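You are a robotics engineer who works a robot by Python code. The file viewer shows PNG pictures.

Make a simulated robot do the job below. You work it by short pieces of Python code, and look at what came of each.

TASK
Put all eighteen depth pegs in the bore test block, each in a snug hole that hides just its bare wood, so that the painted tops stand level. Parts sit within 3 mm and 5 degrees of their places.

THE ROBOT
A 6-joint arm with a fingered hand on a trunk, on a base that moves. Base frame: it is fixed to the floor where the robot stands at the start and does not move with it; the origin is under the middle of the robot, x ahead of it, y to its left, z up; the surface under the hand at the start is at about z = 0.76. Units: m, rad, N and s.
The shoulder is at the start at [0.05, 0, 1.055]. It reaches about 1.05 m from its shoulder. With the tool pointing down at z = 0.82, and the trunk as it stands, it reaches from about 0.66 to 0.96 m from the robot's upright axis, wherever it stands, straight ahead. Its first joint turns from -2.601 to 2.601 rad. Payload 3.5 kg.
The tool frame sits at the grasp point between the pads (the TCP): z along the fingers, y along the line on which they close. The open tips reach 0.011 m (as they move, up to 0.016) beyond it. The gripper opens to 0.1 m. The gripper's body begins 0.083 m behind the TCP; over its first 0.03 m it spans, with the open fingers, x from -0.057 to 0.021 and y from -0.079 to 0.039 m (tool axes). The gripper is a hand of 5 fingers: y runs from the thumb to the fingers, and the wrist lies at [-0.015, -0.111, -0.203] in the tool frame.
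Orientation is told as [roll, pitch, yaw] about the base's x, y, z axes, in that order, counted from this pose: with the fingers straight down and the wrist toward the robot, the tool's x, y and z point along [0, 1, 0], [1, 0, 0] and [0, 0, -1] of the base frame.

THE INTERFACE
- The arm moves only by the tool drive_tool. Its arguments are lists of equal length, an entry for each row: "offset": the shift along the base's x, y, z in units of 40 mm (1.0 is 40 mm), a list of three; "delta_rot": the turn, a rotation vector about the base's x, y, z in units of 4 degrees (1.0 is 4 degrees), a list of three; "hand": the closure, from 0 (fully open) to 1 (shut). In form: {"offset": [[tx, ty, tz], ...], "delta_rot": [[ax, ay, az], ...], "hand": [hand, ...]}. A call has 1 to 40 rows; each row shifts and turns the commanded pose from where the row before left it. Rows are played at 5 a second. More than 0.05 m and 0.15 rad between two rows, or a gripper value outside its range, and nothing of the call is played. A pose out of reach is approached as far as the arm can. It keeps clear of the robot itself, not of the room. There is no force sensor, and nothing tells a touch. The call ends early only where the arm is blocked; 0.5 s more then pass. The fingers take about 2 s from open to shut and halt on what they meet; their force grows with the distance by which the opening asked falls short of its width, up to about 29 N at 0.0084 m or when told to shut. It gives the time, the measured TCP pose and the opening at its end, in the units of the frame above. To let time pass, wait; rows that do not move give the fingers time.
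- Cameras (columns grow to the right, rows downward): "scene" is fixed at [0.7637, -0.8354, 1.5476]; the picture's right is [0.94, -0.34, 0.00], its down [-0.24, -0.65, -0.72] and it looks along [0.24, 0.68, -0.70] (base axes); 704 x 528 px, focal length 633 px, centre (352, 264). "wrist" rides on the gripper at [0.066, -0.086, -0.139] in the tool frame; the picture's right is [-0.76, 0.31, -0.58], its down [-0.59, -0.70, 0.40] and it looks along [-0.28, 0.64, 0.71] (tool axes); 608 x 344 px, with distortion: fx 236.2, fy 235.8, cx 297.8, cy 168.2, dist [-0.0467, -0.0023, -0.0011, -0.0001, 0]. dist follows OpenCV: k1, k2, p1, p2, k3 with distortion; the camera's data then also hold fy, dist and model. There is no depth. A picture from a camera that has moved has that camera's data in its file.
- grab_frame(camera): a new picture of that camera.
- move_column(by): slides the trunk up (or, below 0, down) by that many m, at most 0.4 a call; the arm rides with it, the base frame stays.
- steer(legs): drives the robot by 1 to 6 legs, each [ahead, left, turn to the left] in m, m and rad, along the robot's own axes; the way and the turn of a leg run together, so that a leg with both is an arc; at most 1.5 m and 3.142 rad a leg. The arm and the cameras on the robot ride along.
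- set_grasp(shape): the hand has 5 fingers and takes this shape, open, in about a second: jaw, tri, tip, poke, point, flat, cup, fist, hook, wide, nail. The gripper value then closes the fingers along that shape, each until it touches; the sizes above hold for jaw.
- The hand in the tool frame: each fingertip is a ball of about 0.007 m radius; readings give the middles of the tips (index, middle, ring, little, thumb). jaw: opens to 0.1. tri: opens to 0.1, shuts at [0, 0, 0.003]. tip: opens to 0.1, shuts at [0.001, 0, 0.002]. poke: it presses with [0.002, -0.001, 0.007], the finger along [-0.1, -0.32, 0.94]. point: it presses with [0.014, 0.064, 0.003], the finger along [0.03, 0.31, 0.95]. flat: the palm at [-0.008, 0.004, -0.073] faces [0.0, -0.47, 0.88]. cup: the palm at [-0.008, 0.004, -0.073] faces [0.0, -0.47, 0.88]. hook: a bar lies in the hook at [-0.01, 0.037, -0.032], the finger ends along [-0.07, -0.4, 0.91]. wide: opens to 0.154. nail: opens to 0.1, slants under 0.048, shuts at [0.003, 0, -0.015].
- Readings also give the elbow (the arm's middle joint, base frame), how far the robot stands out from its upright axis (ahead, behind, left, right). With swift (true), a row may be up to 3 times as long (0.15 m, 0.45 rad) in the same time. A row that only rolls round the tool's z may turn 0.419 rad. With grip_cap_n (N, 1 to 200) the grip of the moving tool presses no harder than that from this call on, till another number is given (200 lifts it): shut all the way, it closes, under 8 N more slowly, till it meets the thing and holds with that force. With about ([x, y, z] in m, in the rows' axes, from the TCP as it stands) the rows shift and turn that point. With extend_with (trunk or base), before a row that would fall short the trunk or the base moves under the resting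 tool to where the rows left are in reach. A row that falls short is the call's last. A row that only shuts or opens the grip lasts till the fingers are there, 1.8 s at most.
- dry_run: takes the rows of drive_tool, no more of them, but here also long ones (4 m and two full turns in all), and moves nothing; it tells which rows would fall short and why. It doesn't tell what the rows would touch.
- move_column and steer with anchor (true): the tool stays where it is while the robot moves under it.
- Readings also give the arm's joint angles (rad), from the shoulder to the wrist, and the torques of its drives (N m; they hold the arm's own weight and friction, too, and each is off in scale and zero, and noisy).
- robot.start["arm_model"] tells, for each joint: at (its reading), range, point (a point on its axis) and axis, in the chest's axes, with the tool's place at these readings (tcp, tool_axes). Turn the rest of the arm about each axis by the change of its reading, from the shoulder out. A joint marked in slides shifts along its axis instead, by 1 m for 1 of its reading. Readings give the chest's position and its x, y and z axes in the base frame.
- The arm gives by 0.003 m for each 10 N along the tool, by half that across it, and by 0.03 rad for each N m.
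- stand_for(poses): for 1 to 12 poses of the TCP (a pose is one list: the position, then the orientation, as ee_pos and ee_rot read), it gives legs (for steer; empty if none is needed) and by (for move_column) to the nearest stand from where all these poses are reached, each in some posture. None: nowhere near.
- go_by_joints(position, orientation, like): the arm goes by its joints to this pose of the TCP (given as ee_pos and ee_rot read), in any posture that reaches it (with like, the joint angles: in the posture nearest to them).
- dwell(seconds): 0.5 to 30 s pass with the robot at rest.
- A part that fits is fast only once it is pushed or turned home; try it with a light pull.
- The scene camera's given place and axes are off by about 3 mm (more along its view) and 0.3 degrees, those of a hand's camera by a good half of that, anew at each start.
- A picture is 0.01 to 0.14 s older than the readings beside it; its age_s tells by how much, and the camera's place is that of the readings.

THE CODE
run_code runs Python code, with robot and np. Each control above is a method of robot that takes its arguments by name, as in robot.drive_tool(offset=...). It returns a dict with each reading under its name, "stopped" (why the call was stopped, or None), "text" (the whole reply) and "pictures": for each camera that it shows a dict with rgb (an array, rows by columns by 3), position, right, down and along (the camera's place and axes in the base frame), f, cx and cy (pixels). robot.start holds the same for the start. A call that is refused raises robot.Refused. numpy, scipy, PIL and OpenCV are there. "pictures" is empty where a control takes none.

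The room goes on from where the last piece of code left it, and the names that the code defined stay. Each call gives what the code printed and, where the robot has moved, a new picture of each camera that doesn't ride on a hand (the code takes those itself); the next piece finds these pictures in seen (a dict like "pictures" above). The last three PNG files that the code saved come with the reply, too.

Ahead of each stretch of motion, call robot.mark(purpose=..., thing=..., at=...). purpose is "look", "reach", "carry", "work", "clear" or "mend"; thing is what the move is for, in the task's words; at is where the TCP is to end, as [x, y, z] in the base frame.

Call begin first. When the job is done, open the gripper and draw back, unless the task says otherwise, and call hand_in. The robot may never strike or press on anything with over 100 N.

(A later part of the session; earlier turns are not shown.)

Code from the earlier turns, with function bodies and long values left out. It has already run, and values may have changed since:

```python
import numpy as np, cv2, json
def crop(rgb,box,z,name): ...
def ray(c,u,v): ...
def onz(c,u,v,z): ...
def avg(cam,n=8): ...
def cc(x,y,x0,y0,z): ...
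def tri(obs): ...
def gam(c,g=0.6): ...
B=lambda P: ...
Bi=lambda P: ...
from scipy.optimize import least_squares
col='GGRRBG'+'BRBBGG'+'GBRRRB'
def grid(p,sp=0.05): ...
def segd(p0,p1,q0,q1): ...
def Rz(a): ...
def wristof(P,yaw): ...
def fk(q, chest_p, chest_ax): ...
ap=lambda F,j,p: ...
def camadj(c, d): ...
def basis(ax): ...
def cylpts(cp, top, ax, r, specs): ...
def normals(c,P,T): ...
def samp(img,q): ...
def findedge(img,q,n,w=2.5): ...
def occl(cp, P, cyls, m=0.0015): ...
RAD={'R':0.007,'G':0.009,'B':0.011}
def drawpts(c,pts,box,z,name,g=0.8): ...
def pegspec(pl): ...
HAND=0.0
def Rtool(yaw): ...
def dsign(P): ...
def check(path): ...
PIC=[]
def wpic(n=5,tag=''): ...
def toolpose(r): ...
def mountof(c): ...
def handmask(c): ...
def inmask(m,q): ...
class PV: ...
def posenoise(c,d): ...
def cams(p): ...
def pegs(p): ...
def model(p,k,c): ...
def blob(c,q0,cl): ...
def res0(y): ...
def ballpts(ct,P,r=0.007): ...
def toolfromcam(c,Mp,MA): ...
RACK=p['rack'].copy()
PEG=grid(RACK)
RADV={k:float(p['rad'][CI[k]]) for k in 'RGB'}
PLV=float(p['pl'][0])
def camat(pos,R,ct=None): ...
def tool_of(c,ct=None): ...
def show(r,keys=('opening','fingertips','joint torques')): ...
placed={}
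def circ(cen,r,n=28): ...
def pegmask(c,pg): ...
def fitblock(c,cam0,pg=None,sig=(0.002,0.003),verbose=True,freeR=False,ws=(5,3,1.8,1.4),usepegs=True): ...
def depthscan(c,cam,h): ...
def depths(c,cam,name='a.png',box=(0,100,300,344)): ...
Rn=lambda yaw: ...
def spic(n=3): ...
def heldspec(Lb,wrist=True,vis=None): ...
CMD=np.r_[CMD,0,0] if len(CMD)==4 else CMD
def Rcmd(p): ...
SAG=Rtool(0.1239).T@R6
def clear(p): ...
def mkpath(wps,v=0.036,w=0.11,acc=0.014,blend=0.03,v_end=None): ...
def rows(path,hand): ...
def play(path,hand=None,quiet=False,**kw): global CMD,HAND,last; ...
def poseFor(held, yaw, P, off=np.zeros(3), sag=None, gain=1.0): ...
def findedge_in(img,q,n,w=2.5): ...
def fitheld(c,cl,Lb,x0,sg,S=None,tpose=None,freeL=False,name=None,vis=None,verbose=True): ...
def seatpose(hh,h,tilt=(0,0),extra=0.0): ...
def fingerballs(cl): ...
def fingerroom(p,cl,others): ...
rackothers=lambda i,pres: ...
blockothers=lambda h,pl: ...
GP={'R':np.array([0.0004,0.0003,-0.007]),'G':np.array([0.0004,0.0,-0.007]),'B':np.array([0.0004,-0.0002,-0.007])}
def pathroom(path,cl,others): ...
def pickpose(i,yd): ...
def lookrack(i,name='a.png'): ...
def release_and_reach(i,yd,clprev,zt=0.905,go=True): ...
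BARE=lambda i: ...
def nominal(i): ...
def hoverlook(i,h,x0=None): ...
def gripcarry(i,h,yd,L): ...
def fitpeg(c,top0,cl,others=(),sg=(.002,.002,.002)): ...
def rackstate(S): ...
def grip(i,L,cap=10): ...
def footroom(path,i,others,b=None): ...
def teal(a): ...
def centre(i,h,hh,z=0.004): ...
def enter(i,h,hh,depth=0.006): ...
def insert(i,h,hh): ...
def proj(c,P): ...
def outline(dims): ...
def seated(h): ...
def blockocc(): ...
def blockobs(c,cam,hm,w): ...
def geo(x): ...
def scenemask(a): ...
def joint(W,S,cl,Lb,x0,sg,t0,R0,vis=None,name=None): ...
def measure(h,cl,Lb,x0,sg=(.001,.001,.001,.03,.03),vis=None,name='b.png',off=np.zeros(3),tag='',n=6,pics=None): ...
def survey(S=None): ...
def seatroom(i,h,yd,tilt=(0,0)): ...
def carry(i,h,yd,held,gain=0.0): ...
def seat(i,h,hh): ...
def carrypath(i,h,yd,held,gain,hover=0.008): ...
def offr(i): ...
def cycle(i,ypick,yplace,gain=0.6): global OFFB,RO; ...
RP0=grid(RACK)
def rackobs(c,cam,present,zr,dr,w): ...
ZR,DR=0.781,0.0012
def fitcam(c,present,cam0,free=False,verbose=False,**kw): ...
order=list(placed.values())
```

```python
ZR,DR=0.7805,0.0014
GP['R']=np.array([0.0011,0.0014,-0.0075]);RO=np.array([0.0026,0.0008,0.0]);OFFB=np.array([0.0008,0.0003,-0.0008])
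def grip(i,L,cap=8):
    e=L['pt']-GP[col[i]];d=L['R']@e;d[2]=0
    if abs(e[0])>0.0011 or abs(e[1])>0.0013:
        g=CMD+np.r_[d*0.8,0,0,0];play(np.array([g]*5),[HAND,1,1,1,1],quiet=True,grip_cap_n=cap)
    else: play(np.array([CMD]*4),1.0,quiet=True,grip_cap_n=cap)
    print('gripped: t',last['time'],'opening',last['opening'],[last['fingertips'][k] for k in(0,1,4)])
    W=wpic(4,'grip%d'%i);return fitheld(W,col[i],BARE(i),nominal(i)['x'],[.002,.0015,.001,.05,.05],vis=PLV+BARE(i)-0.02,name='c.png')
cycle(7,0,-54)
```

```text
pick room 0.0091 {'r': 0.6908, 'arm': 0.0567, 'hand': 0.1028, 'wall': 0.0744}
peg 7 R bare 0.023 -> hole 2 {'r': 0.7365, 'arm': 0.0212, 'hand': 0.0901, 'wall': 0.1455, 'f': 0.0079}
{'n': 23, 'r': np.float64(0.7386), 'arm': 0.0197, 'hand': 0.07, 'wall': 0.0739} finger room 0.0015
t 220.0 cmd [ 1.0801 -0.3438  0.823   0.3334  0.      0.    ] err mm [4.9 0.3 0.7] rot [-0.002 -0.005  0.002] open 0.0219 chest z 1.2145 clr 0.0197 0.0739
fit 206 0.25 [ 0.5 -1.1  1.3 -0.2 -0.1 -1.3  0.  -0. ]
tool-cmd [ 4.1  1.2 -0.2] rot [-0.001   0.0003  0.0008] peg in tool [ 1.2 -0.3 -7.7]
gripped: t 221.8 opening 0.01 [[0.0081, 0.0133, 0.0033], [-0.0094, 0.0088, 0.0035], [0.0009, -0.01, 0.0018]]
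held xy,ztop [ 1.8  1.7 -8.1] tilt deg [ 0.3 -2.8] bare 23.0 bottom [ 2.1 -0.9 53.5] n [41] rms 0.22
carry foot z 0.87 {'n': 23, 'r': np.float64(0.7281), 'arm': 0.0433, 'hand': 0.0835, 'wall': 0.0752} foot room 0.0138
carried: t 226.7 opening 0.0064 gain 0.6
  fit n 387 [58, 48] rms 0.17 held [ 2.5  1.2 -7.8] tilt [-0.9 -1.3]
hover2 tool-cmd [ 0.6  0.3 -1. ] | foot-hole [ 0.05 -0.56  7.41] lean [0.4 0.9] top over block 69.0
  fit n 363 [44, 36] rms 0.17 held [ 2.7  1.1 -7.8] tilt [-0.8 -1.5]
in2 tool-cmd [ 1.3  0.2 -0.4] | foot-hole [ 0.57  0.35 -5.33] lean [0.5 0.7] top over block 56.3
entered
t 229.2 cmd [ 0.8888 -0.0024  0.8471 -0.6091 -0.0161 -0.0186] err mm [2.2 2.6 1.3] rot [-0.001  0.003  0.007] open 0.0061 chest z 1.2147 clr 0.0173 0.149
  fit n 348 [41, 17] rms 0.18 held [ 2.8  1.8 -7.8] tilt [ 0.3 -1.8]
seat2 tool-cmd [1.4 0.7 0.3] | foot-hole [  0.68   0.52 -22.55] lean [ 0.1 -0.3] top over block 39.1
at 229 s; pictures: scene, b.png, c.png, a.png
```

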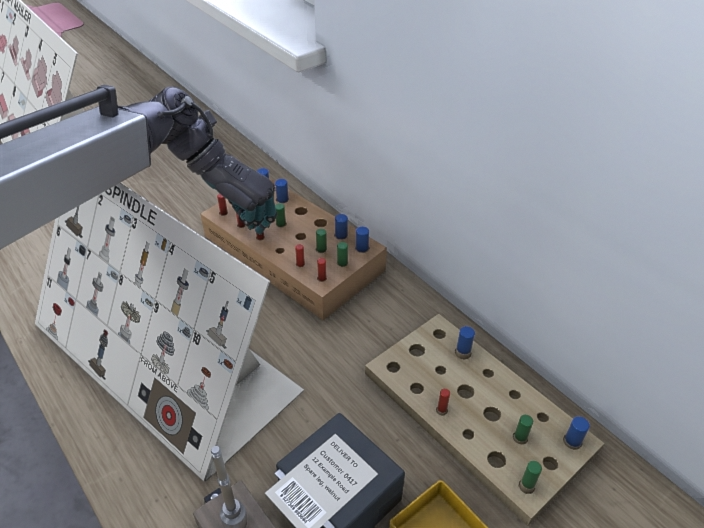

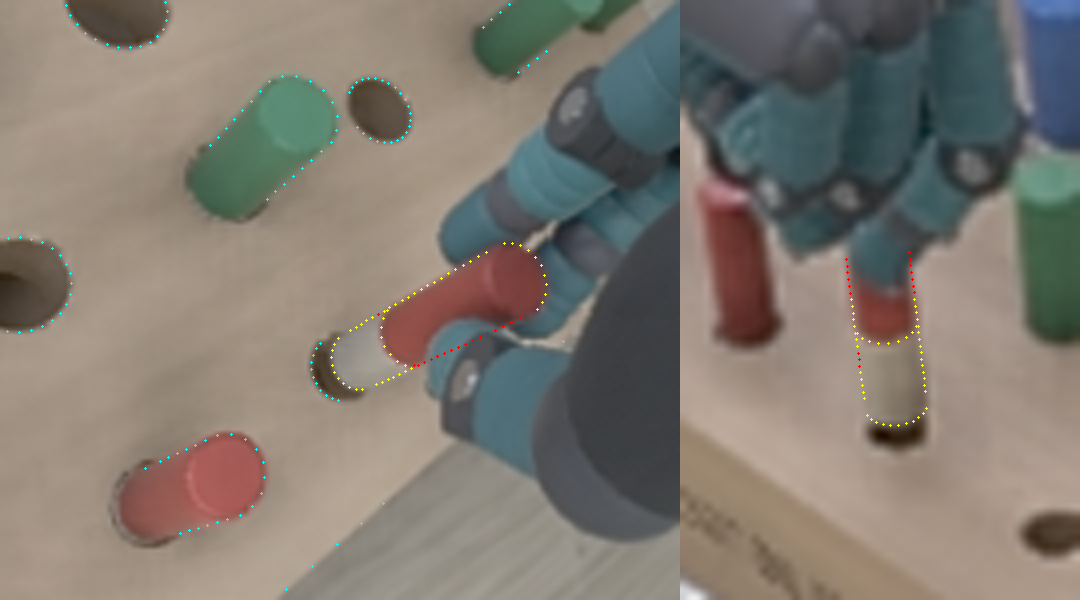

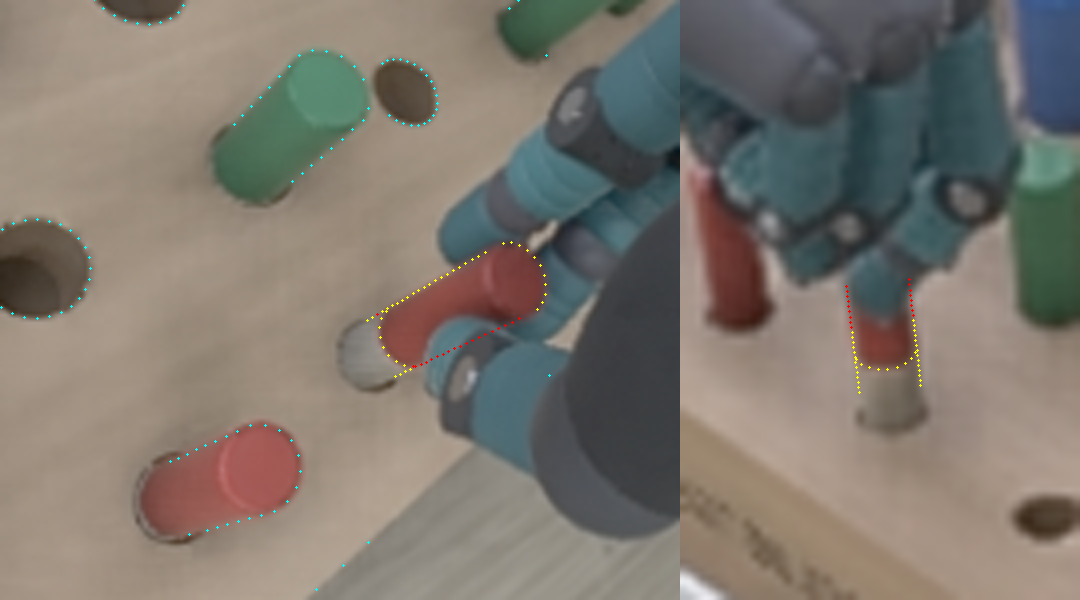

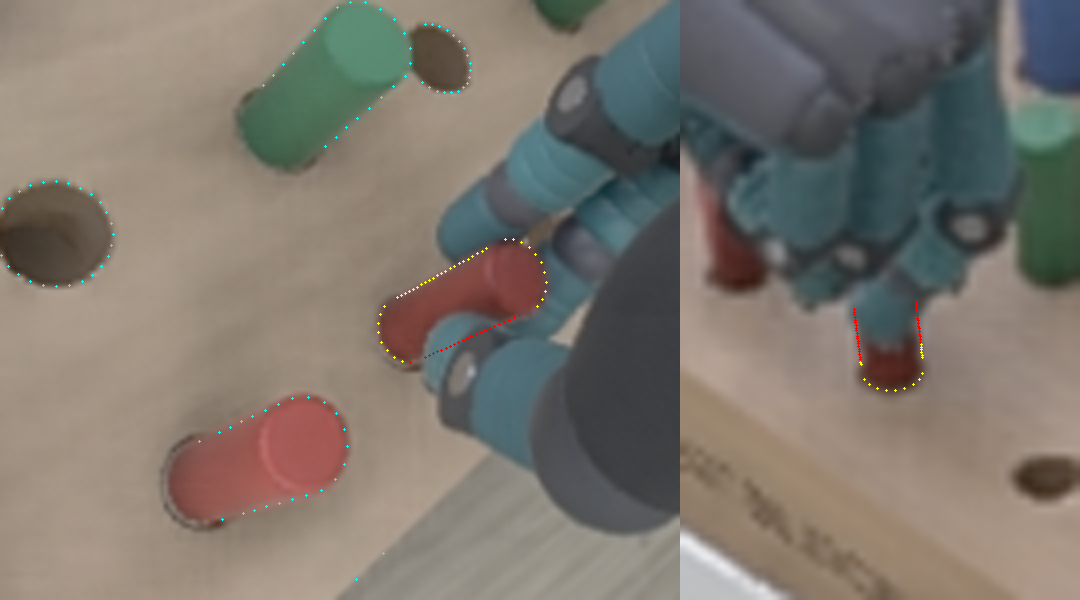

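```python
GP['B']=np.array([0.001,-0.0005,-0.007])
cycle(13,-10,-31)
```

```text
pick room 0.05 {'r': 0.7361, 'arm': 0.0353, 'hand': 0.1277, 'wall': 0.0233}
peg 13 B bare 0.023 -> hole 14 {'r': 0.7903, 'arm': 0.0339, 'hand': 0.157, 'wall': 0.0425, 'f': 0.0128}
{'n': 21, 'r': np.float64(0.7351), 'arm': 0.0173, 'hand': 0.0839, 'wall': 0.0243} finger room 0.0016
t 235.4 cmd [ 1.1273 -0.3253  0.8236  0.1588  0.      0.    ] err mm [2.2 1.1 0.6] rot [ 0.    -0.002 -0.003] open 0.0296 chest z 1.2148 clr 0.0173 0.0243
fit 175 0.233 [-0.1 -0.  -0.4 -3.3 -0.9  0.4  0.  -0. ]
tool-cmd [ 2.7  0.9 -0.1] rot [-0.0006  0.0029 -0.0018] peg in tool [ 1.   0.2 -7. ]
gripped: t 237.1 opening 0.0155 [[0.0082, 0.0171, 0.0037], [-0.0077, 0.0153, 0.0043], [0.0015, -0.0151, 0.0035]]
held xy,ztop [ 2.   0.1 -7.5] tilt deg [ 0.61 -1.41] bare 23.0 bottom [ 2.6 -1.3 54.1] n [41] rms 0.23
carry foot z 0.87 {'n': 20, 'r': np.float64(0.7821), 'arm': 0.0354, 'hand': 0.1269, 'wall': 0.0243} foot room 0.0138
carried: t 241.5 opening 0.0167 gain 0.6
  fit n 231 [57, 54] rms 0.18 held [ 1.2  0.8 -6.7] tilt [ 0.3 -1.5]
hover14 tool-cmd [ 1.9  0.9 -0.8] | foot-hole [ 1.66 -0.43  7.4 ] lean [ 0.5 -0.2] top over block 69.0
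  fit n 215 [57, 51] rms 0.18 held [ 1.2  1.  -6.6] tilt [ 0.3 -1.5]
centre14 tool-cmd [ 1.2  1.3 -0.7] | foot-hole [-0.5   0.32  4.01] lean [ 0.4 -0.2] top over block 65.7
  fit n 199 [41, 40] rms 0.18 held [ 1.5  0.8 -6.1] tilt [-0.5 -1.4]
in14 tool-cmd [ 1.1  1.4 -0.7] | foot-hole [-0.39 -0.38 -6.49] lean [0.6 0.7] top over block 55.2
entered
t 244.8 cmd [ 0.9783  0.0442  0.849  -0.2077 -0.0077 -0.0086] err mm [3.3 2.7 1.6] rot [-0.003 -0.003 -0.   ] open 0.0166 chest z 1.2153 clr 0.0335 0.0455
  fit n 176 [41, 31] rms 0.18 held [ 1.5  0.7 -6.8] tilt [-0.1 -1.8]
seat14 tool-cmd [ 2.1  1.6 -0. ] | foot-hole [  0.12   0.16 -21.98] lean [0.9 0.1] top over block 39.7
at 245 s; pictures: scene, b.png, c.png, a.png
```

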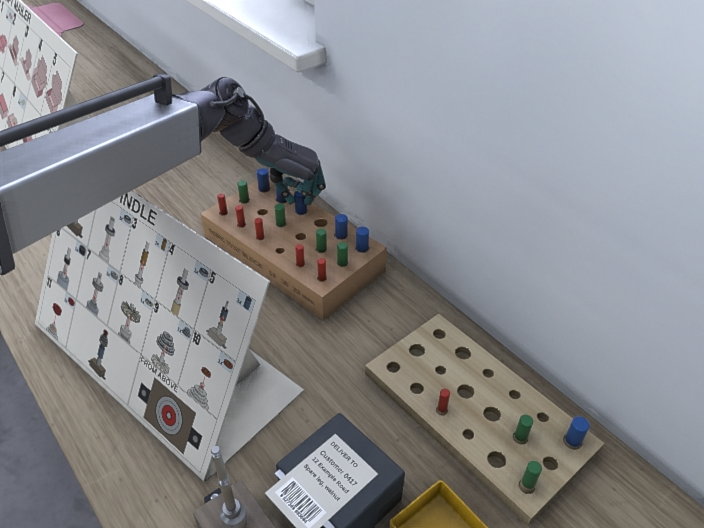

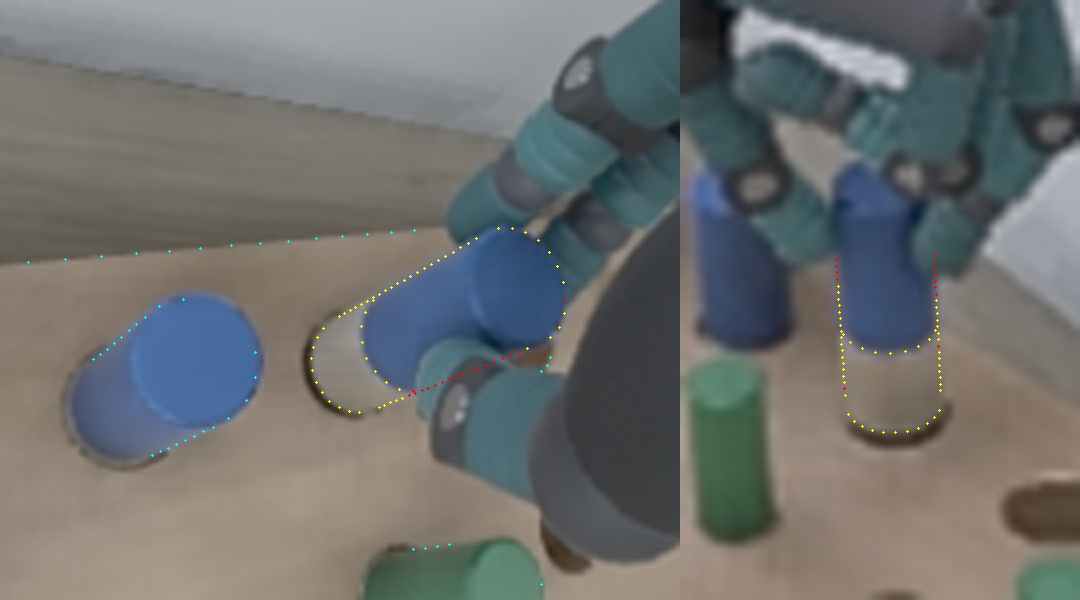

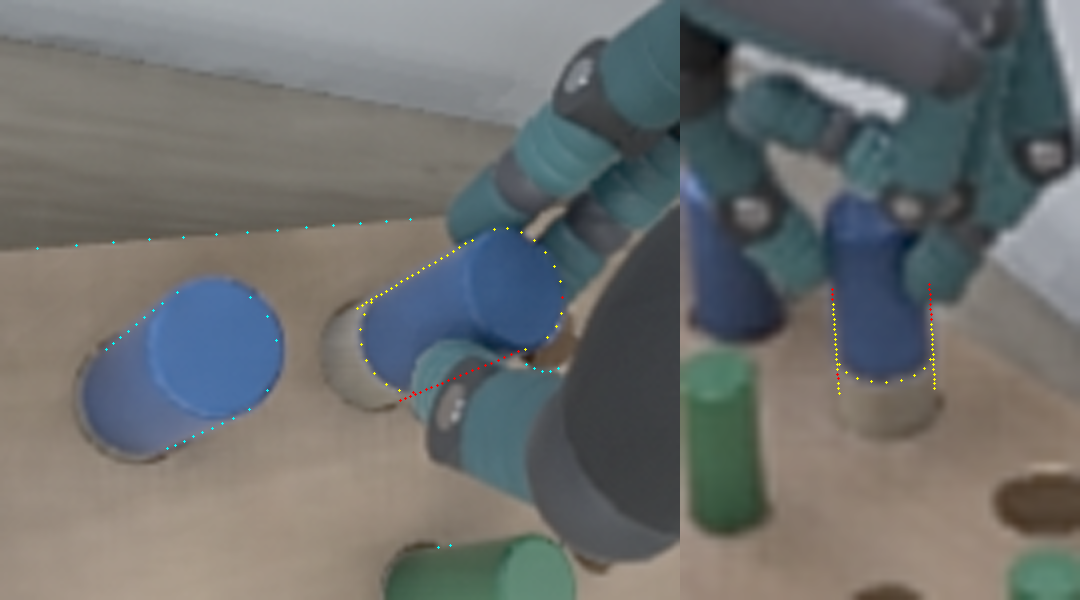

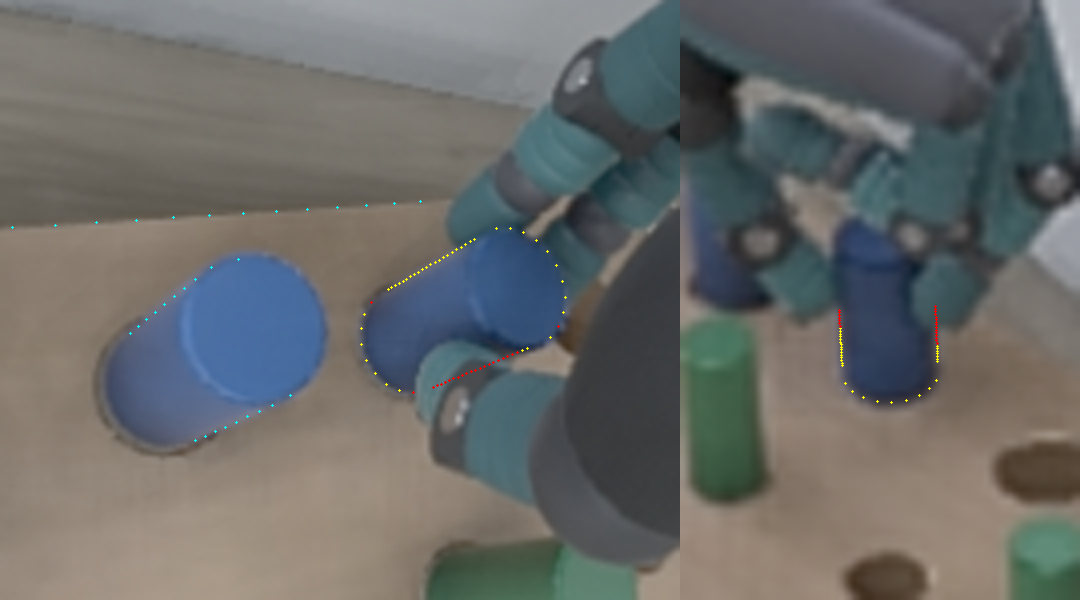

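```python
cycle(5,-34,-36)
```

```text
pick room 0.0478 {'r': 0.7002, 'arm': 0.1651, 'hand': 0.2117, 'wall': 0.1185}
peg 5 G bare 0.023 -> hole 7 {'r': 0.768, 'arm': 0.026, 'hand': 0.1149, 'wall': 0.1005, 'f': 0.0083}
{'n': 25, 'r': np.float64(0.7868), 'arm': 0.0335, 'hand': 0.0813, 'wall': 0.0456} finger room 0.0019
t 251.7 cmd [ 1.1064 -0.5477  0.8231 -0.2601  0.      0.    ] err mm [2.7 2.  1.1] rot [0.001 0.002 0.   ] open 0.0276 chest z 1.2157 clr 0.0335 0.0456
fit 253 0.264 [ 0.7 -0.7 -0.3 -4.4 -6.8 -1.8 -0.  -0. ]
tool-cmd [ 3.   1.4 -0. ] rot [0.0042 0.007  0.0015] peg in tool [ 0.3  0.2 -7.4]
gripped: t 253.6 opening 0.0104 [[0.0094, 0.017, 0.0034], [-0.0092, 0.0088, 0.0026], [-0.0005, -0.0107, 0.0026]]
held xy,ztop [ 4.6  2.4 -8.3] tilt deg [-4.71 -2.08] bare 23.0 bottom [ 0.2  0.4 53.1] n [42] rms 0.27
carry foot z 0.874 {'n': 27, 'r': np.float64(0.7477), 'arm': 0.0453, 'hand': 0.0766, 'wall': 0.107} foot room 0.0159
carried: t 259.5 opening 0.006 gain 0.6
  fit n 160 [57, 50] rms 0.17 held [ 6.1  1.6 -7.9] tilt [-2.6 -0.1]
hover7 tool-cmd [ 0.8  2.2 -0.8] | foot-hole [1.45 4.65 7.66] lean [-1.4  0.1] top over block 69.3
  fit n 154 [58, 49] rms 0.18 held [ 6.   1.6 -7.9] tilt [-2.2 -0.2]
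centre7 tool-cmd [ 0.7  2.4 -0.4] | foot-hole [-0.06  0.46  4.46] lean [-1.5 -0.3] top over block 66.1
  fit n 149 [46, 33] rms 0.18 held [ 5.8  1.5 -7.9] tilt [-2.7 -0.1]
in7 tool-cmd [ 1.   1.9 -1.1] | foot-hole [ 0.19 -1.08 -6.78] lean [-1.4  0.2] top over block 54.9
entered
t 262.8 cmd [ 0.9085  0.06    0.8474 -0.295   0.0427 -0.0306] err mm [2.  1.8 1.4] rot [ 0.001 -0.001 -0.002] open 0.0063 chest z 1.2158 clr 0.0202 0.1088
  fit n 162 [41, 21] rms 0.18 held [ 5.8  1.7 -7.7] tilt [-2.9 -0.3]
seat7 tool-cmd [ 0.6  1.5 -0.2] | foot-hole [  0.84  -0.76 -22.56] lean [-1.2  0.3] top over block 39.1
at 263 s; pictures: scene, b.png, c.png, a.png
```

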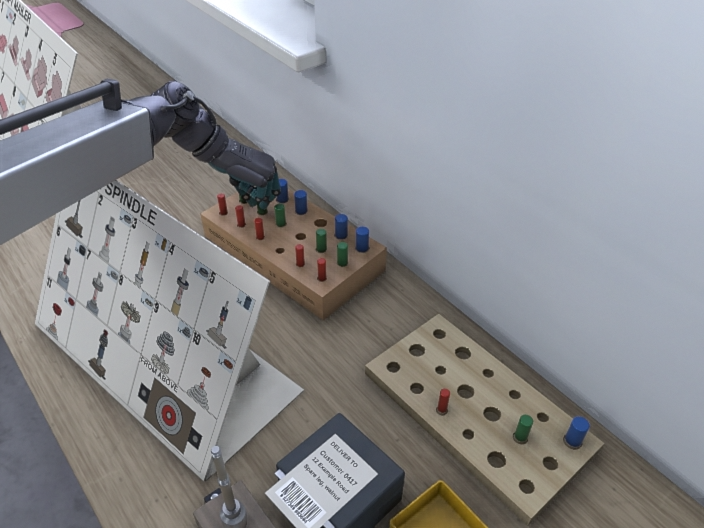

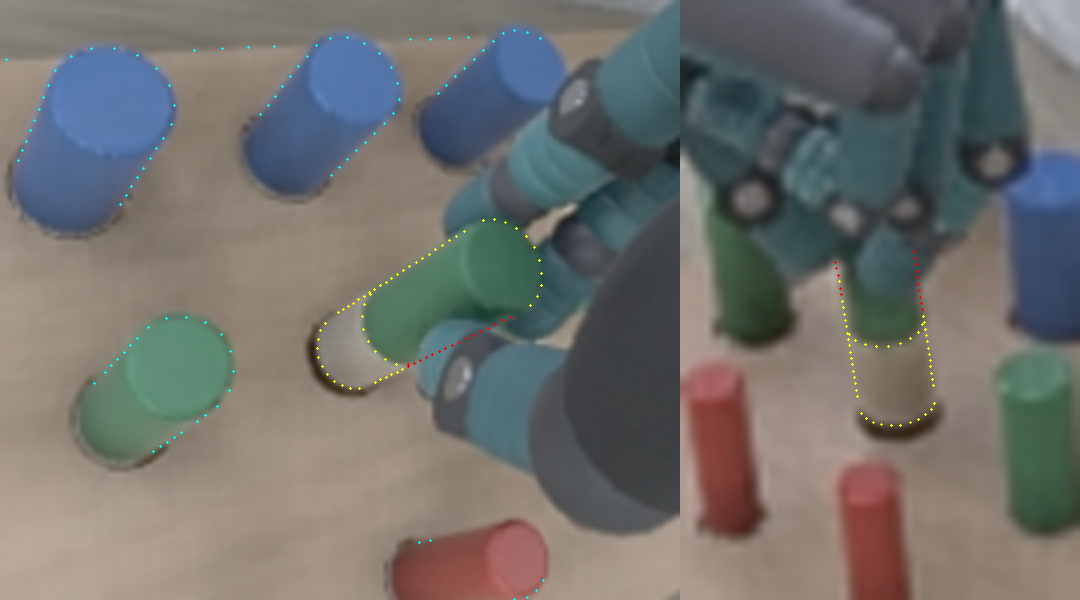

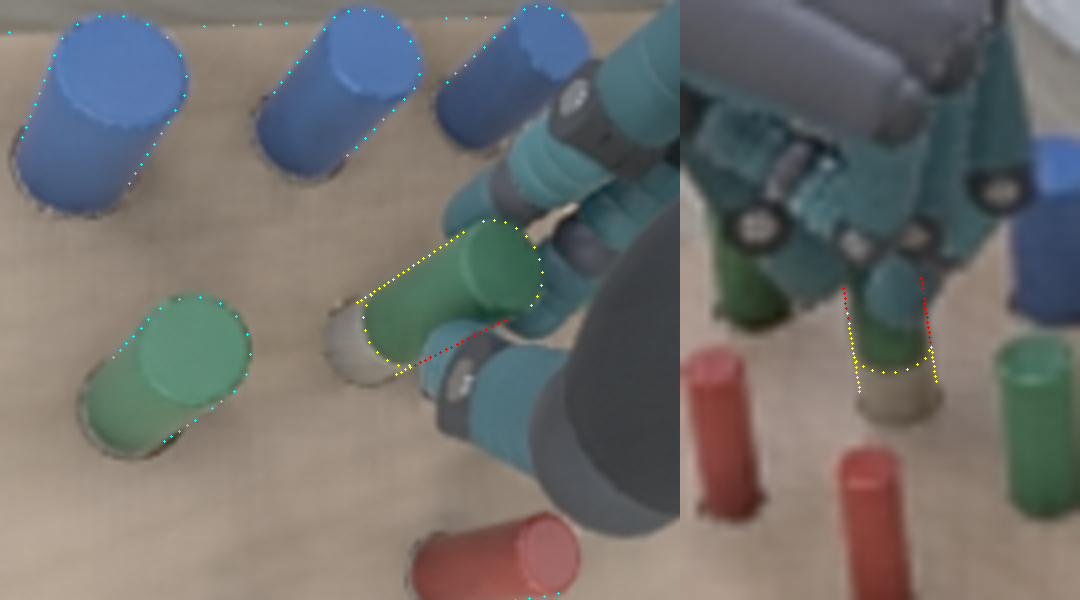

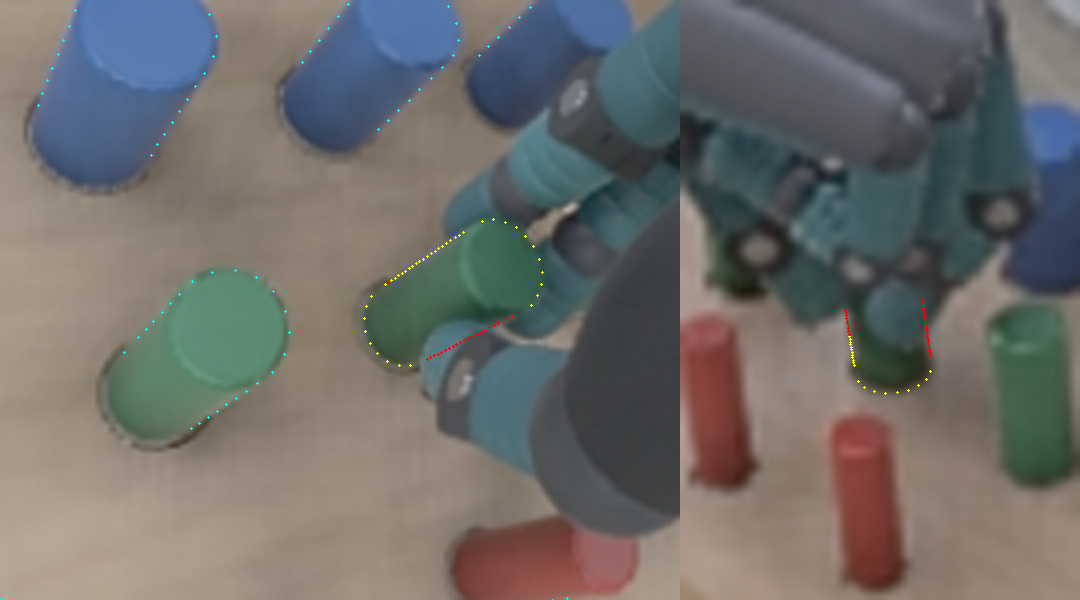

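```python
for k,c in enumerate(PIC):
    if c['tag'].startswith('at') and k+1<len(PIC) and PIC[k+1]['tag'].startswith('grip'):
        i=int(c['tag'][2:]);f0=np.array(c['r']['fingertips'])*1000;f1=np.array(PIC[k+1]['r']['fingertips'])*1000
        print(i,col[i],'pre open',c['r']['opening'],'idx',f0[0],'mid',f0[1],'th',f0[4],'| after idx-mid y %.1f'%(f1[0,1]-f1[1,1]),'moved',np.round(np.linalg.norm(PIC[k+1]['r']['cmd'][:3]-c['r']['cmd'][:3])*1000,1))
```

```text
Traceback (most recent call last):
  File "code56", line 5, in <module>
    print(i,col[i],'pre open',c['r']['opening'],'idx',f0[0],'mid',f0[1],'th',f0[4],'| after idx-mid y %.1f'%(f1[0,1]-f1[1,1]),'moved',np.round(np.linalg.norm(PIC[k+1]['r']['cmd'][:3]-c['r']['cmd'][:3])*1000,1))
                                                                                                                                                                                       ~~~~~~^^^^^^^
KeyError: 'cmd'
at 263 s; pictures: none, as the robot has not moved
```

```python
for k,c in enumerate(PIC):
    if c['tag'].startswith('at') and k+1<len(PIC) and PIC[k+1]['tag'].startswith('grip'):
        i=int(c['tag'][2:]);f0=np.array(c['r']['fingertips'])*1000;f1=np.array(PIC[k+1]['r']['fingertips'])*1000
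        print(i,col[i],'pre open',c['r']['opening'],'idx',f0[0],'mid',f0[1],'th',f0[4],'| after idx-mid y %.1f'%(f1[0,1]-f1[1,1]))
ims=[gam(c,.6)[165:255,262:332] for c in PIC if c['tag'] in('at0','at11','at12','at1','at5')]
crop(np.hstack(ims),(0,0,70*len(ims),90),3,'a.png')
```

```text
8 B pre open 0.0313 idx [ 8.5 22.8  3.6] mid [-7.6 22.7  2.8] th [ -0.2 -24.2   3.2] | after idx-mid y -3.1
15 R pre open 0.0214 idx [ 8.9 17.5  3.7] mid [-9.2 17.6  3.9] th [  0.  -19.3   2.4] | after idx-mid y 3.3
0 G pre open 0.0223 idx [ 8.7 20.   3.8] mid [-8.5 20.1  4.7] th [  0.5 -20.9   2.7] | after idx-mid y -5.4
11 G pre open 0.0277 idx [ 8.9 19.4  4.3] mid [-8.5 20.9  3.5] th [  0.4 -20.2   3.3] | after idx-mid y 5.0
4 B pre open 0.0285 idx [ 8.9 21.9  4.7] mid [-8.7 22.   3.4] th [  0.  -23.2   3.4] | after idx-mid y 1.8
14 R pre open 0.0222 idx [ 8.1 18.   3.8] mid [-9.7 17.6  3.6] th [ -0.1 -19.1   3. ] | after idx-mid y 4.6
9 B pre open 0.0308 idx [ 8.9 22.7  3.6] mid [-7.4 21.1  3.6] th [  0.5 -23.6   1.7] | after idx-mid y 4.5
12 G pre open 0.0238 idx [ 9.2 22.3  4.5] mid [-8.6 20.1  3.7] th [ -1.1 -21.4   3.1] | after idx-mid y 0.6
3 R pre open 0.024 idx [ 7.9 17.8  3. ] mid [-8.9 18.4  3.6] th [  0.2 -19.6   2.7] | after idx-mid y 10.4
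6 B pre open 0.0286 idx [ 9.  22.5  3.8] mid [-8.5 22.5  2. ] th [ -0.7 -23.    3.2] | after idx-mid y -2.0
1 G pre open 0.0273 idx [ 9.9 20.2  3.9] mid [-9.7 19.3  4.2] th [ -0.1 -20.2   1.2] | after idx-mid y 5.6
16 R pre open 0.0247 idx [ 8.2 17.8  2.8] mid [-9.4 18.4  3.4] th [  0.1 -18.8   2.2] | after idx-mid y 9.8
7 R pre open 0.0219 idx [ 7.9 18.   4.2] mid [-9.1 18.2  4.2] th [ -0.3 -19.8   3.1] | after idx-mid y 4.5
13 B pre open 0.0296 idx [ 9.1 21.9  4.5] mid [-8.  22.4  3.8] th [  0.  -22.8   3.7] | after idx-mid y 1.8
5 G pre open 0.0276 idx [ 7.5 19.7  2.5] mid [-9.  20.2  4.4] th [  0.7 -20.6   2.9] | after idx-mid y 8.2
at 263 s; pictures: a.png
```

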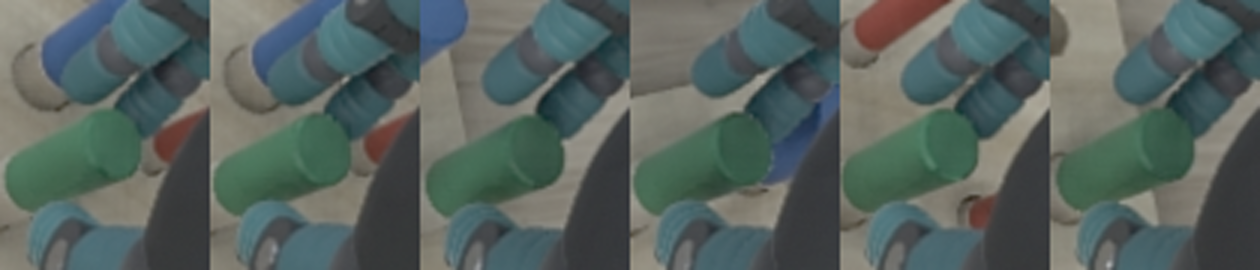

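```python
GP['B']=np.array([0.0007,-0.0005,-0.007]);GP['G']=np.array([0.0002,-0.0002,-0.0075]);OFFB=np.array([0.0015,0.0013,-0.0007])
for yd in(-36,-30,-24): print(yd,clear(pickpose(17,yd)))
cycle(17,-30,-32)
```

```text
-36 {'r': np.float64(0.7912117272912791), 'arm': np.float64(0.1385924230933349), 'hand': np.float64(0.24868492493047972), 'wall': np.float64(0.018475726165859477)}
-30 {'r': np.float64(0.7901785441208745), 'arm': np.float64(0.1462912590808264), 'hand': np.float64(0.25474721538560363), 'wall': np.float64(0.01775137460804589)}
-24 {'r': np.float64(0.790501233682277), 'arm': np.float64(0.154027956099943), 'hand': np.float64(0.2621062356325732), 'wall': np.float64(0.017179755709136775)}
pick room 0.0162 {'r': 0.7902, 'arm': 0.1463, 'hand': 0.2547, 'wall': 0.0178}
peg 17 B bare 0.017 -> hole 15 {'r': 0.7792, 'arm': 0.0344, 'hand': 0.1566, 'wall': 0.0345, 'f': 0.0103}
{'n': 26, 'r': np.float64(0.7902), 'arm': 0.0202, 'hand': 0.0978, 'wall': 0.0178} finger room 0.0018
t 270.1 cmd [ 1.1999 -0.5117  0.8176 -0.1902  0.      0.    ] err mm [ 1.  -1.3  1.2] rot [-0.001 -0.001  0.001] open 0.0306 chest z 1.2149 clr 0.0202 0.0178
fit 147 0.291 [ 1.1  0.2 -1.  -1.2 -2.9 -2.6 -0.  -0. ]
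tool-cmd [2.5 0.9 0.9] rot [0.0006 0.0033 0.0023] peg in tool [ 1.2  0.2 -6. ]
gripped: t 272.2 opening 0.0164 [[0.0088, 0.0156, 0.0037], [-0.0098, 0.013, 0.0039], [0.0003, -0.016, 0.0021]]
held xy,ztop [ 2.  -0.6 -6.8] tilt deg [-0.08 -0.78] bare 17.0 bottom [ 1.9 -1.2 48.9] n [42] rms 0.26
carry foot z 0.874 {'n': 24, 'r': np.float64(0.7902), 'arm': 0.0529, 'hand': 0.1391, 'wall': 0.0178} foot room 0.0147
carried: t 277.4 opening 0.0151 gain 0.6
  fit n 196 [56, 51] rms 0.18 held [ 2.3 -0.  -6.6] tilt [-0.2 -0.9]
hover15 tool-cmd [ 0.4  1.7 -0.9] | foot-hole [-0.61  0.59  7.55] lean [0.2 0. ] top over block 63.2
  fit n 169 [43, 36] rms 0.17 held [ 2.3 -0.  -6.1] tilt [ 0.4 -0.5]
in15 tool-cmd [ 0.4  0.9 -0.9] | foot-hole [ 0.53 -0.38 -6.42] lean [-0.3 -0.5] top over block 49.2
entered
t 279.9 cmd [ 1.0033 -0.0003  0.8493 -0.2251  0.0007 -0.0036] err mm [0.3 1.8 0.7] rot [-0.002 -0.001  0.004] open 0.0152 chest z 1.2148 clr 0.0348 0.0367
  fit n 160 [42, 28] rms 0.18 held [ 2.2  0.2 -6.2] tilt [ 0.1 -0.5]
seat15 tool-cmd [0.7 1.2 0. ] | foot-hole [  0.68   0.42 -16.24] lean [-0.2 -0.2] top over block 39.4
at 280 s; pictures: scene, b.png, c.png, a.png
```

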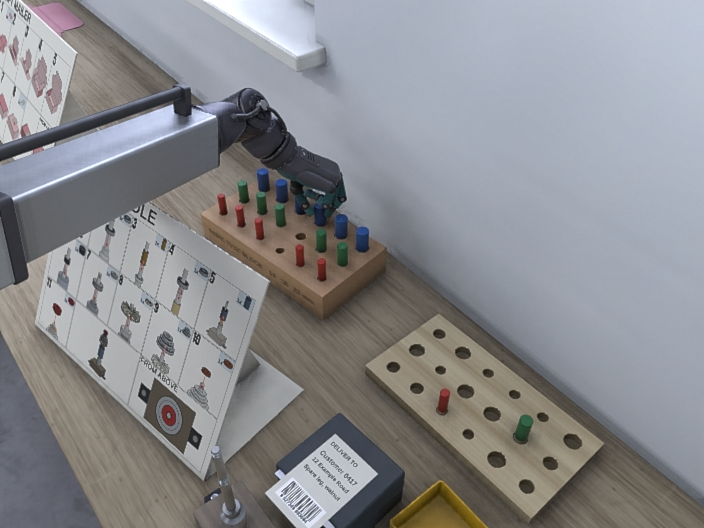

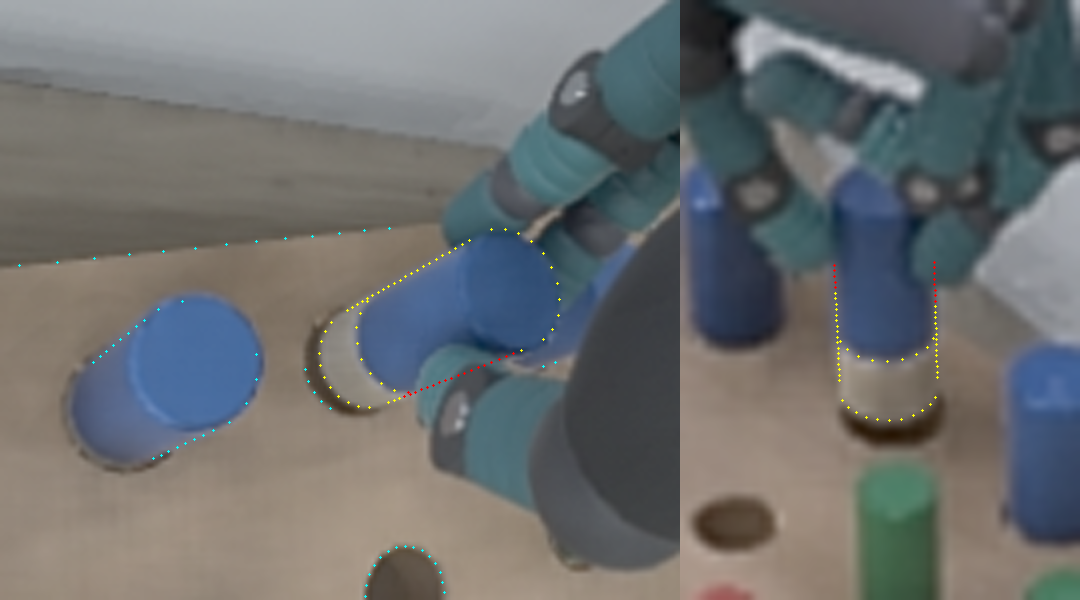

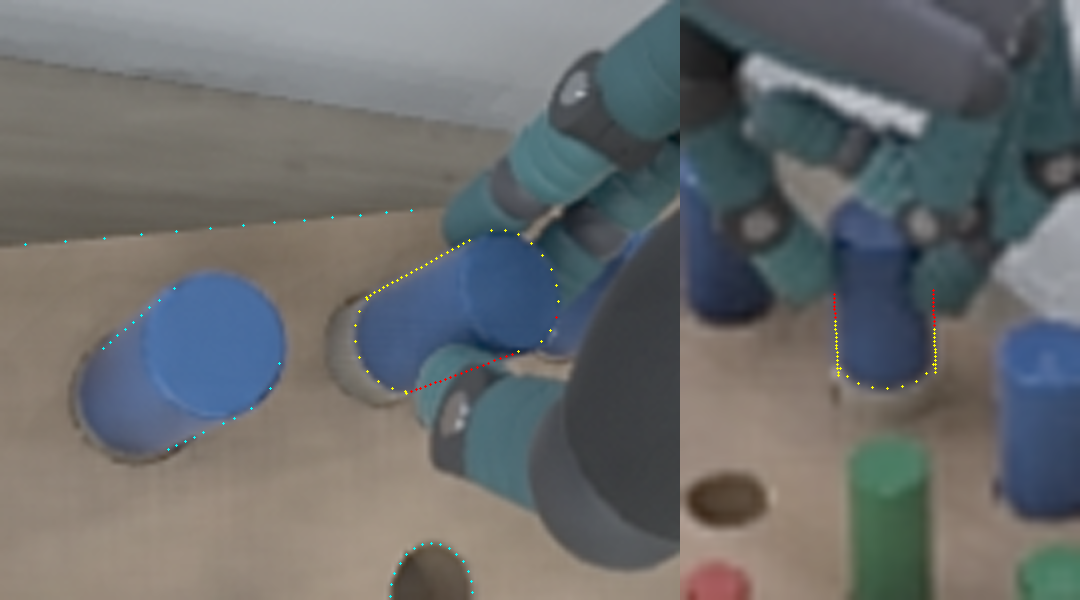

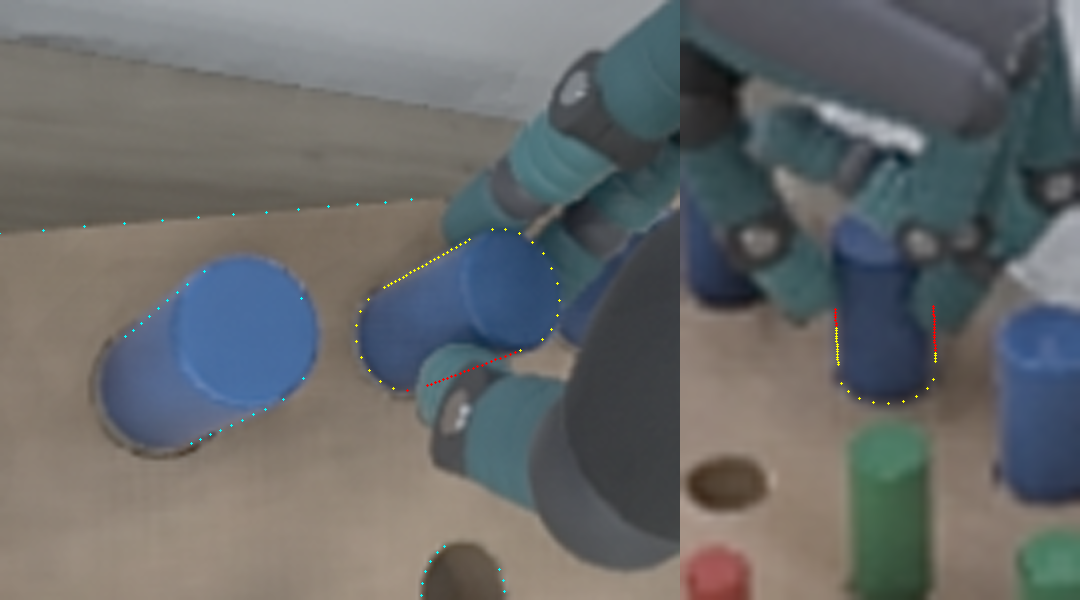

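```python
cycle(10,-34,-36)
```

```text
pick room 0.05 {'r': 0.7285, 'arm': 0.1174, 'hand': 0.182, 'wall': 0.0701}
peg 10 G bare 0.017 -> hole 9 {'r': 0.7376, 'arm': 0.0264, 'hand': 0.112, 'wall': 0.0843, 'f': 0.0083}
{'n': 22, 'r': np.float64(0.7756), 'arm': 0.0348, 'hand': 0.1066, 'wall': 0.0366} finger room 0.0024
t 286.1 cmd [ 1.1353 -0.4825  0.8165 -0.2601  0.      0.    ] err mm [2.2 0.6 0.9] rot [-0.003  0.003  0.002] open 0.0263 chest z 1.2141 clr 0.0348 0.0366
fit 214 0.304 [ 0.6  1.1 -0.   0.  -6.6 -3.   0.  -0. ]
tool-cmd [ 2.   1.  -0.1] rot [0.0038 0.0039 0.0048] peg in tool [ 0.5  0.7 -8.2]
gripped: t 288.2 opening 0.0108 [[0.0094, 0.0116, 0.0027], [-0.0091, 0.0113, 0.004], [-0.0005, -0.0135, 0.0021]]
held xy,ztop [ 0.5 -0.5 -7.7] tilt deg [-0.57 -1.47] bare 17.0 bottom [-0.  -1.7 47.9] n [40] rms 0.23
carry foot z 0.874 {'n': 23, 'r': np.float64(0.729), 'arm': 0.0447, 'hand': 0.1022, 'wall': 0.0697} foot room 0.0154
carried: t 293.1 opening 0.0111 gain 0.6
  fit n 244 [56, 53] rms 0.16 held [ 0.9 -0.6 -8.1] tilt [ 0.1 -0.8]
hover9 tool-cmd [ 0.   1.8 -0.1] | foot-hole [-0.09  1.    9.18] lean [-0.4 -0.3] top over block 64.8
  fit n 223 [41, 37] rms 0.16 held [ 0.9 -0.7 -8.2] tilt [-0.3 -0.6]
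in9 tool-cmd [0.3 1.5 0.1] | foot-hole [ 0.25 -0.57 -5.76] lean [-0.5  0.1] top over block 49.9
entered
t 295.3 cmd [ 0.9603 -0.0235  0.8462 -0.295   0.0032 -0.012 ] err mm [1.3 1.3 1.3] rot [-0.003 -0.001  0.007] open 0.0112 chest z 1.2143 clr 0.0235 0.0858
  fit n 209 [41, 27] rms 0.17 held [ 0.7 -0.4 -8.1] tilt [ 0.3 -0.9]
seat9 tool-cmd [0.3 1.5 0.7] | foot-hole [  0.51   0.01 -16.71] lean [-0.4 -0.4] top over block 38.9
at 295 s; pictures: scene, b.png, c.png, a.png
```

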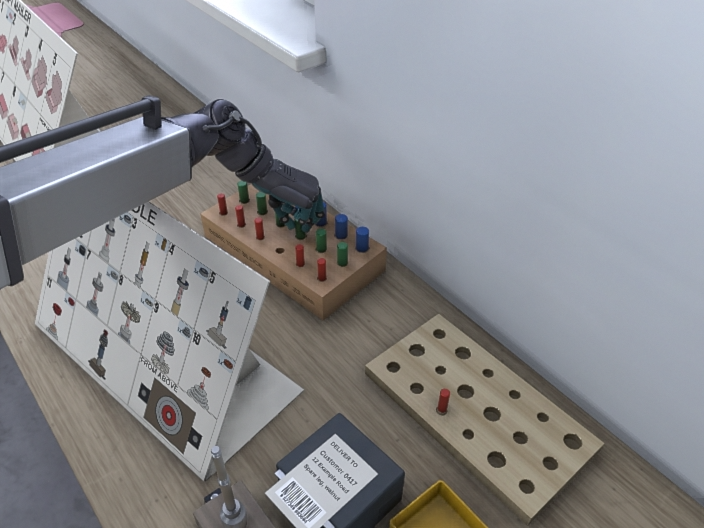

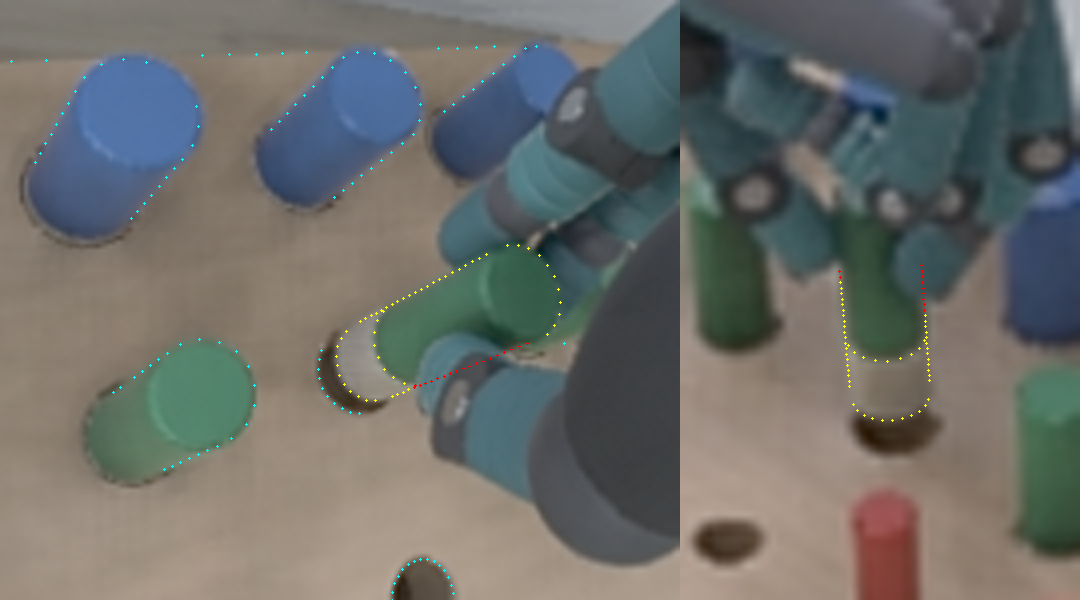

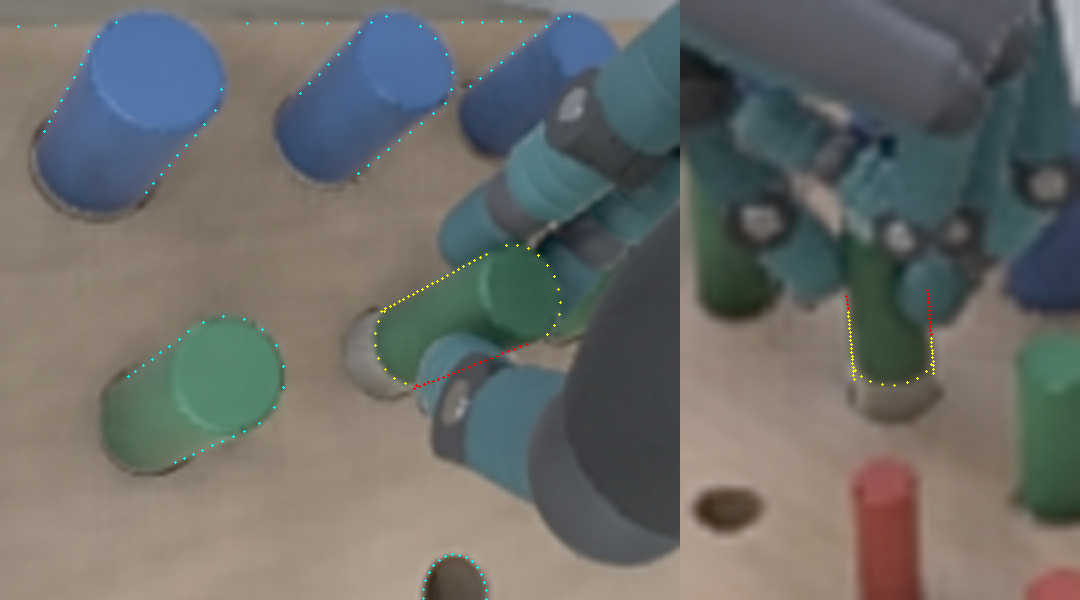

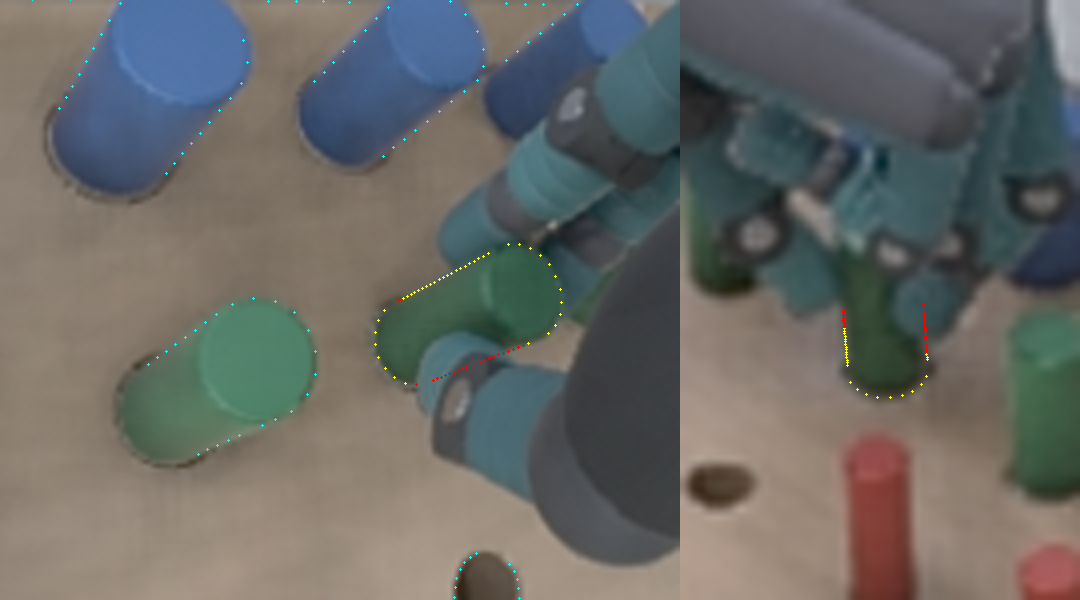

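```python
GP['R']=np.array([0.0008,0.0012,-0.0075])
cycle(2,-34,-53)
```

```text
pick room 0.05 {'r': 0.6551, 'arm': 0.0492, 'hand': 0.0694, 'wall': 0.1251}
peg 2 R bare 0.017 -> hole 3 {'r': 0.7191, 'arm': 0.0212, 'hand': 0.0871, 'wall': 0.1372, 'f': 0.0076}
{'n': 19, 'r': np.float64(0.7344), 'arm': 0.0235, 'hand': 0.0642, 'wall': 0.0855} finger room 0.0018
t 301.3 cmd [ 1.0515 -0.4078  0.8169 -0.2601  0.      0.    ] err mm [-0.2  1.5 -0.3] rot [-0.004 -0.004  0.001] open 0.0227 chest z 1.2144 clr 0.0235 0.0855
fit 209 0.229 [ 0.4  1.3 -1.2  0.1 -4.9 -2.2 -0.  -0. ]
tool-cmd [0.4 1.4 0.2] rot [0.0029 0.0029 0.0036] peg in tool [ 0.9  3.  -7.4]
gripped: t 303.6 opening 0.0071 [[0.0089, 0.0134, 0.0045], [-0.0087, 0.0043, 0.003], [-0.0002, -0.0095, 0.0027]]
held xy,ztop [ 4.1  1.9 -7.5] tilt deg [-3.75 -1.19] bare 17.0 bottom [ 0.9  0.9 48. ] n [41] rms 0.21
carry foot z 0.874 {'n': 20, 'r': np.float64(0.7017), 'arm': 0.038, 'hand': 0.0652, 'wall': 0.1231} foot room 0.0166
carried: t 308.1 opening 0.0052 gain 0.6
  fit n 317 [55, 48] rms 0.17 held [ 3.7  1.8 -7.7] tilt [-2.8 -1.8]
hover3 tool-cmd [-1.2  1.3 -0.7] | foot-hole [-1.79  0.39  7.8 ] lean [ 1.1 -0.1] top over block 63.4
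  fit n 310 [56, 47] rms 0.16 held [ 4.   1.5 -7.8] tilt [-3.2 -1.4]
centre3 tool-cmd [-1.3  1.6 -0.7] | foot-hole [-0.15  0.41  4.11] lean [1.  0.3] top over block 59.7
  fit n 307 [42, 31] rms 0.15 held [ 4.   1.4 -7.8] tilt [-3.4 -1.1]
in3 tool-cmd [-1.8  2.1 -1.5] | foot-hole [-0.4  0.2 -6.8] lean [0.8 0.7] top over block 48.8
entered
t 310.9 cmd [ 0.9147 -0.0493  0.8481 -0.5917  0.0287 -0.0285] err mm [-1.1  1.9  0.6] rot [-0.003  0.003  0.001] open 0.0053 chest z 1.216 clr 0.0179 0.1419
  fit n 300 [40, 24] rms 0.13 held [ 3.7  1.6 -8.1] tilt [-1.8 -1.7]
seat3 tool-cmd [-1.9  1.3 -1.1] | foot-hole [ -0.31  -0.26 -16.55] lean [ 0.3 -0.9] top over block 39.1
at 311 s; pictures: scene, b.png, c.png, a.png
```

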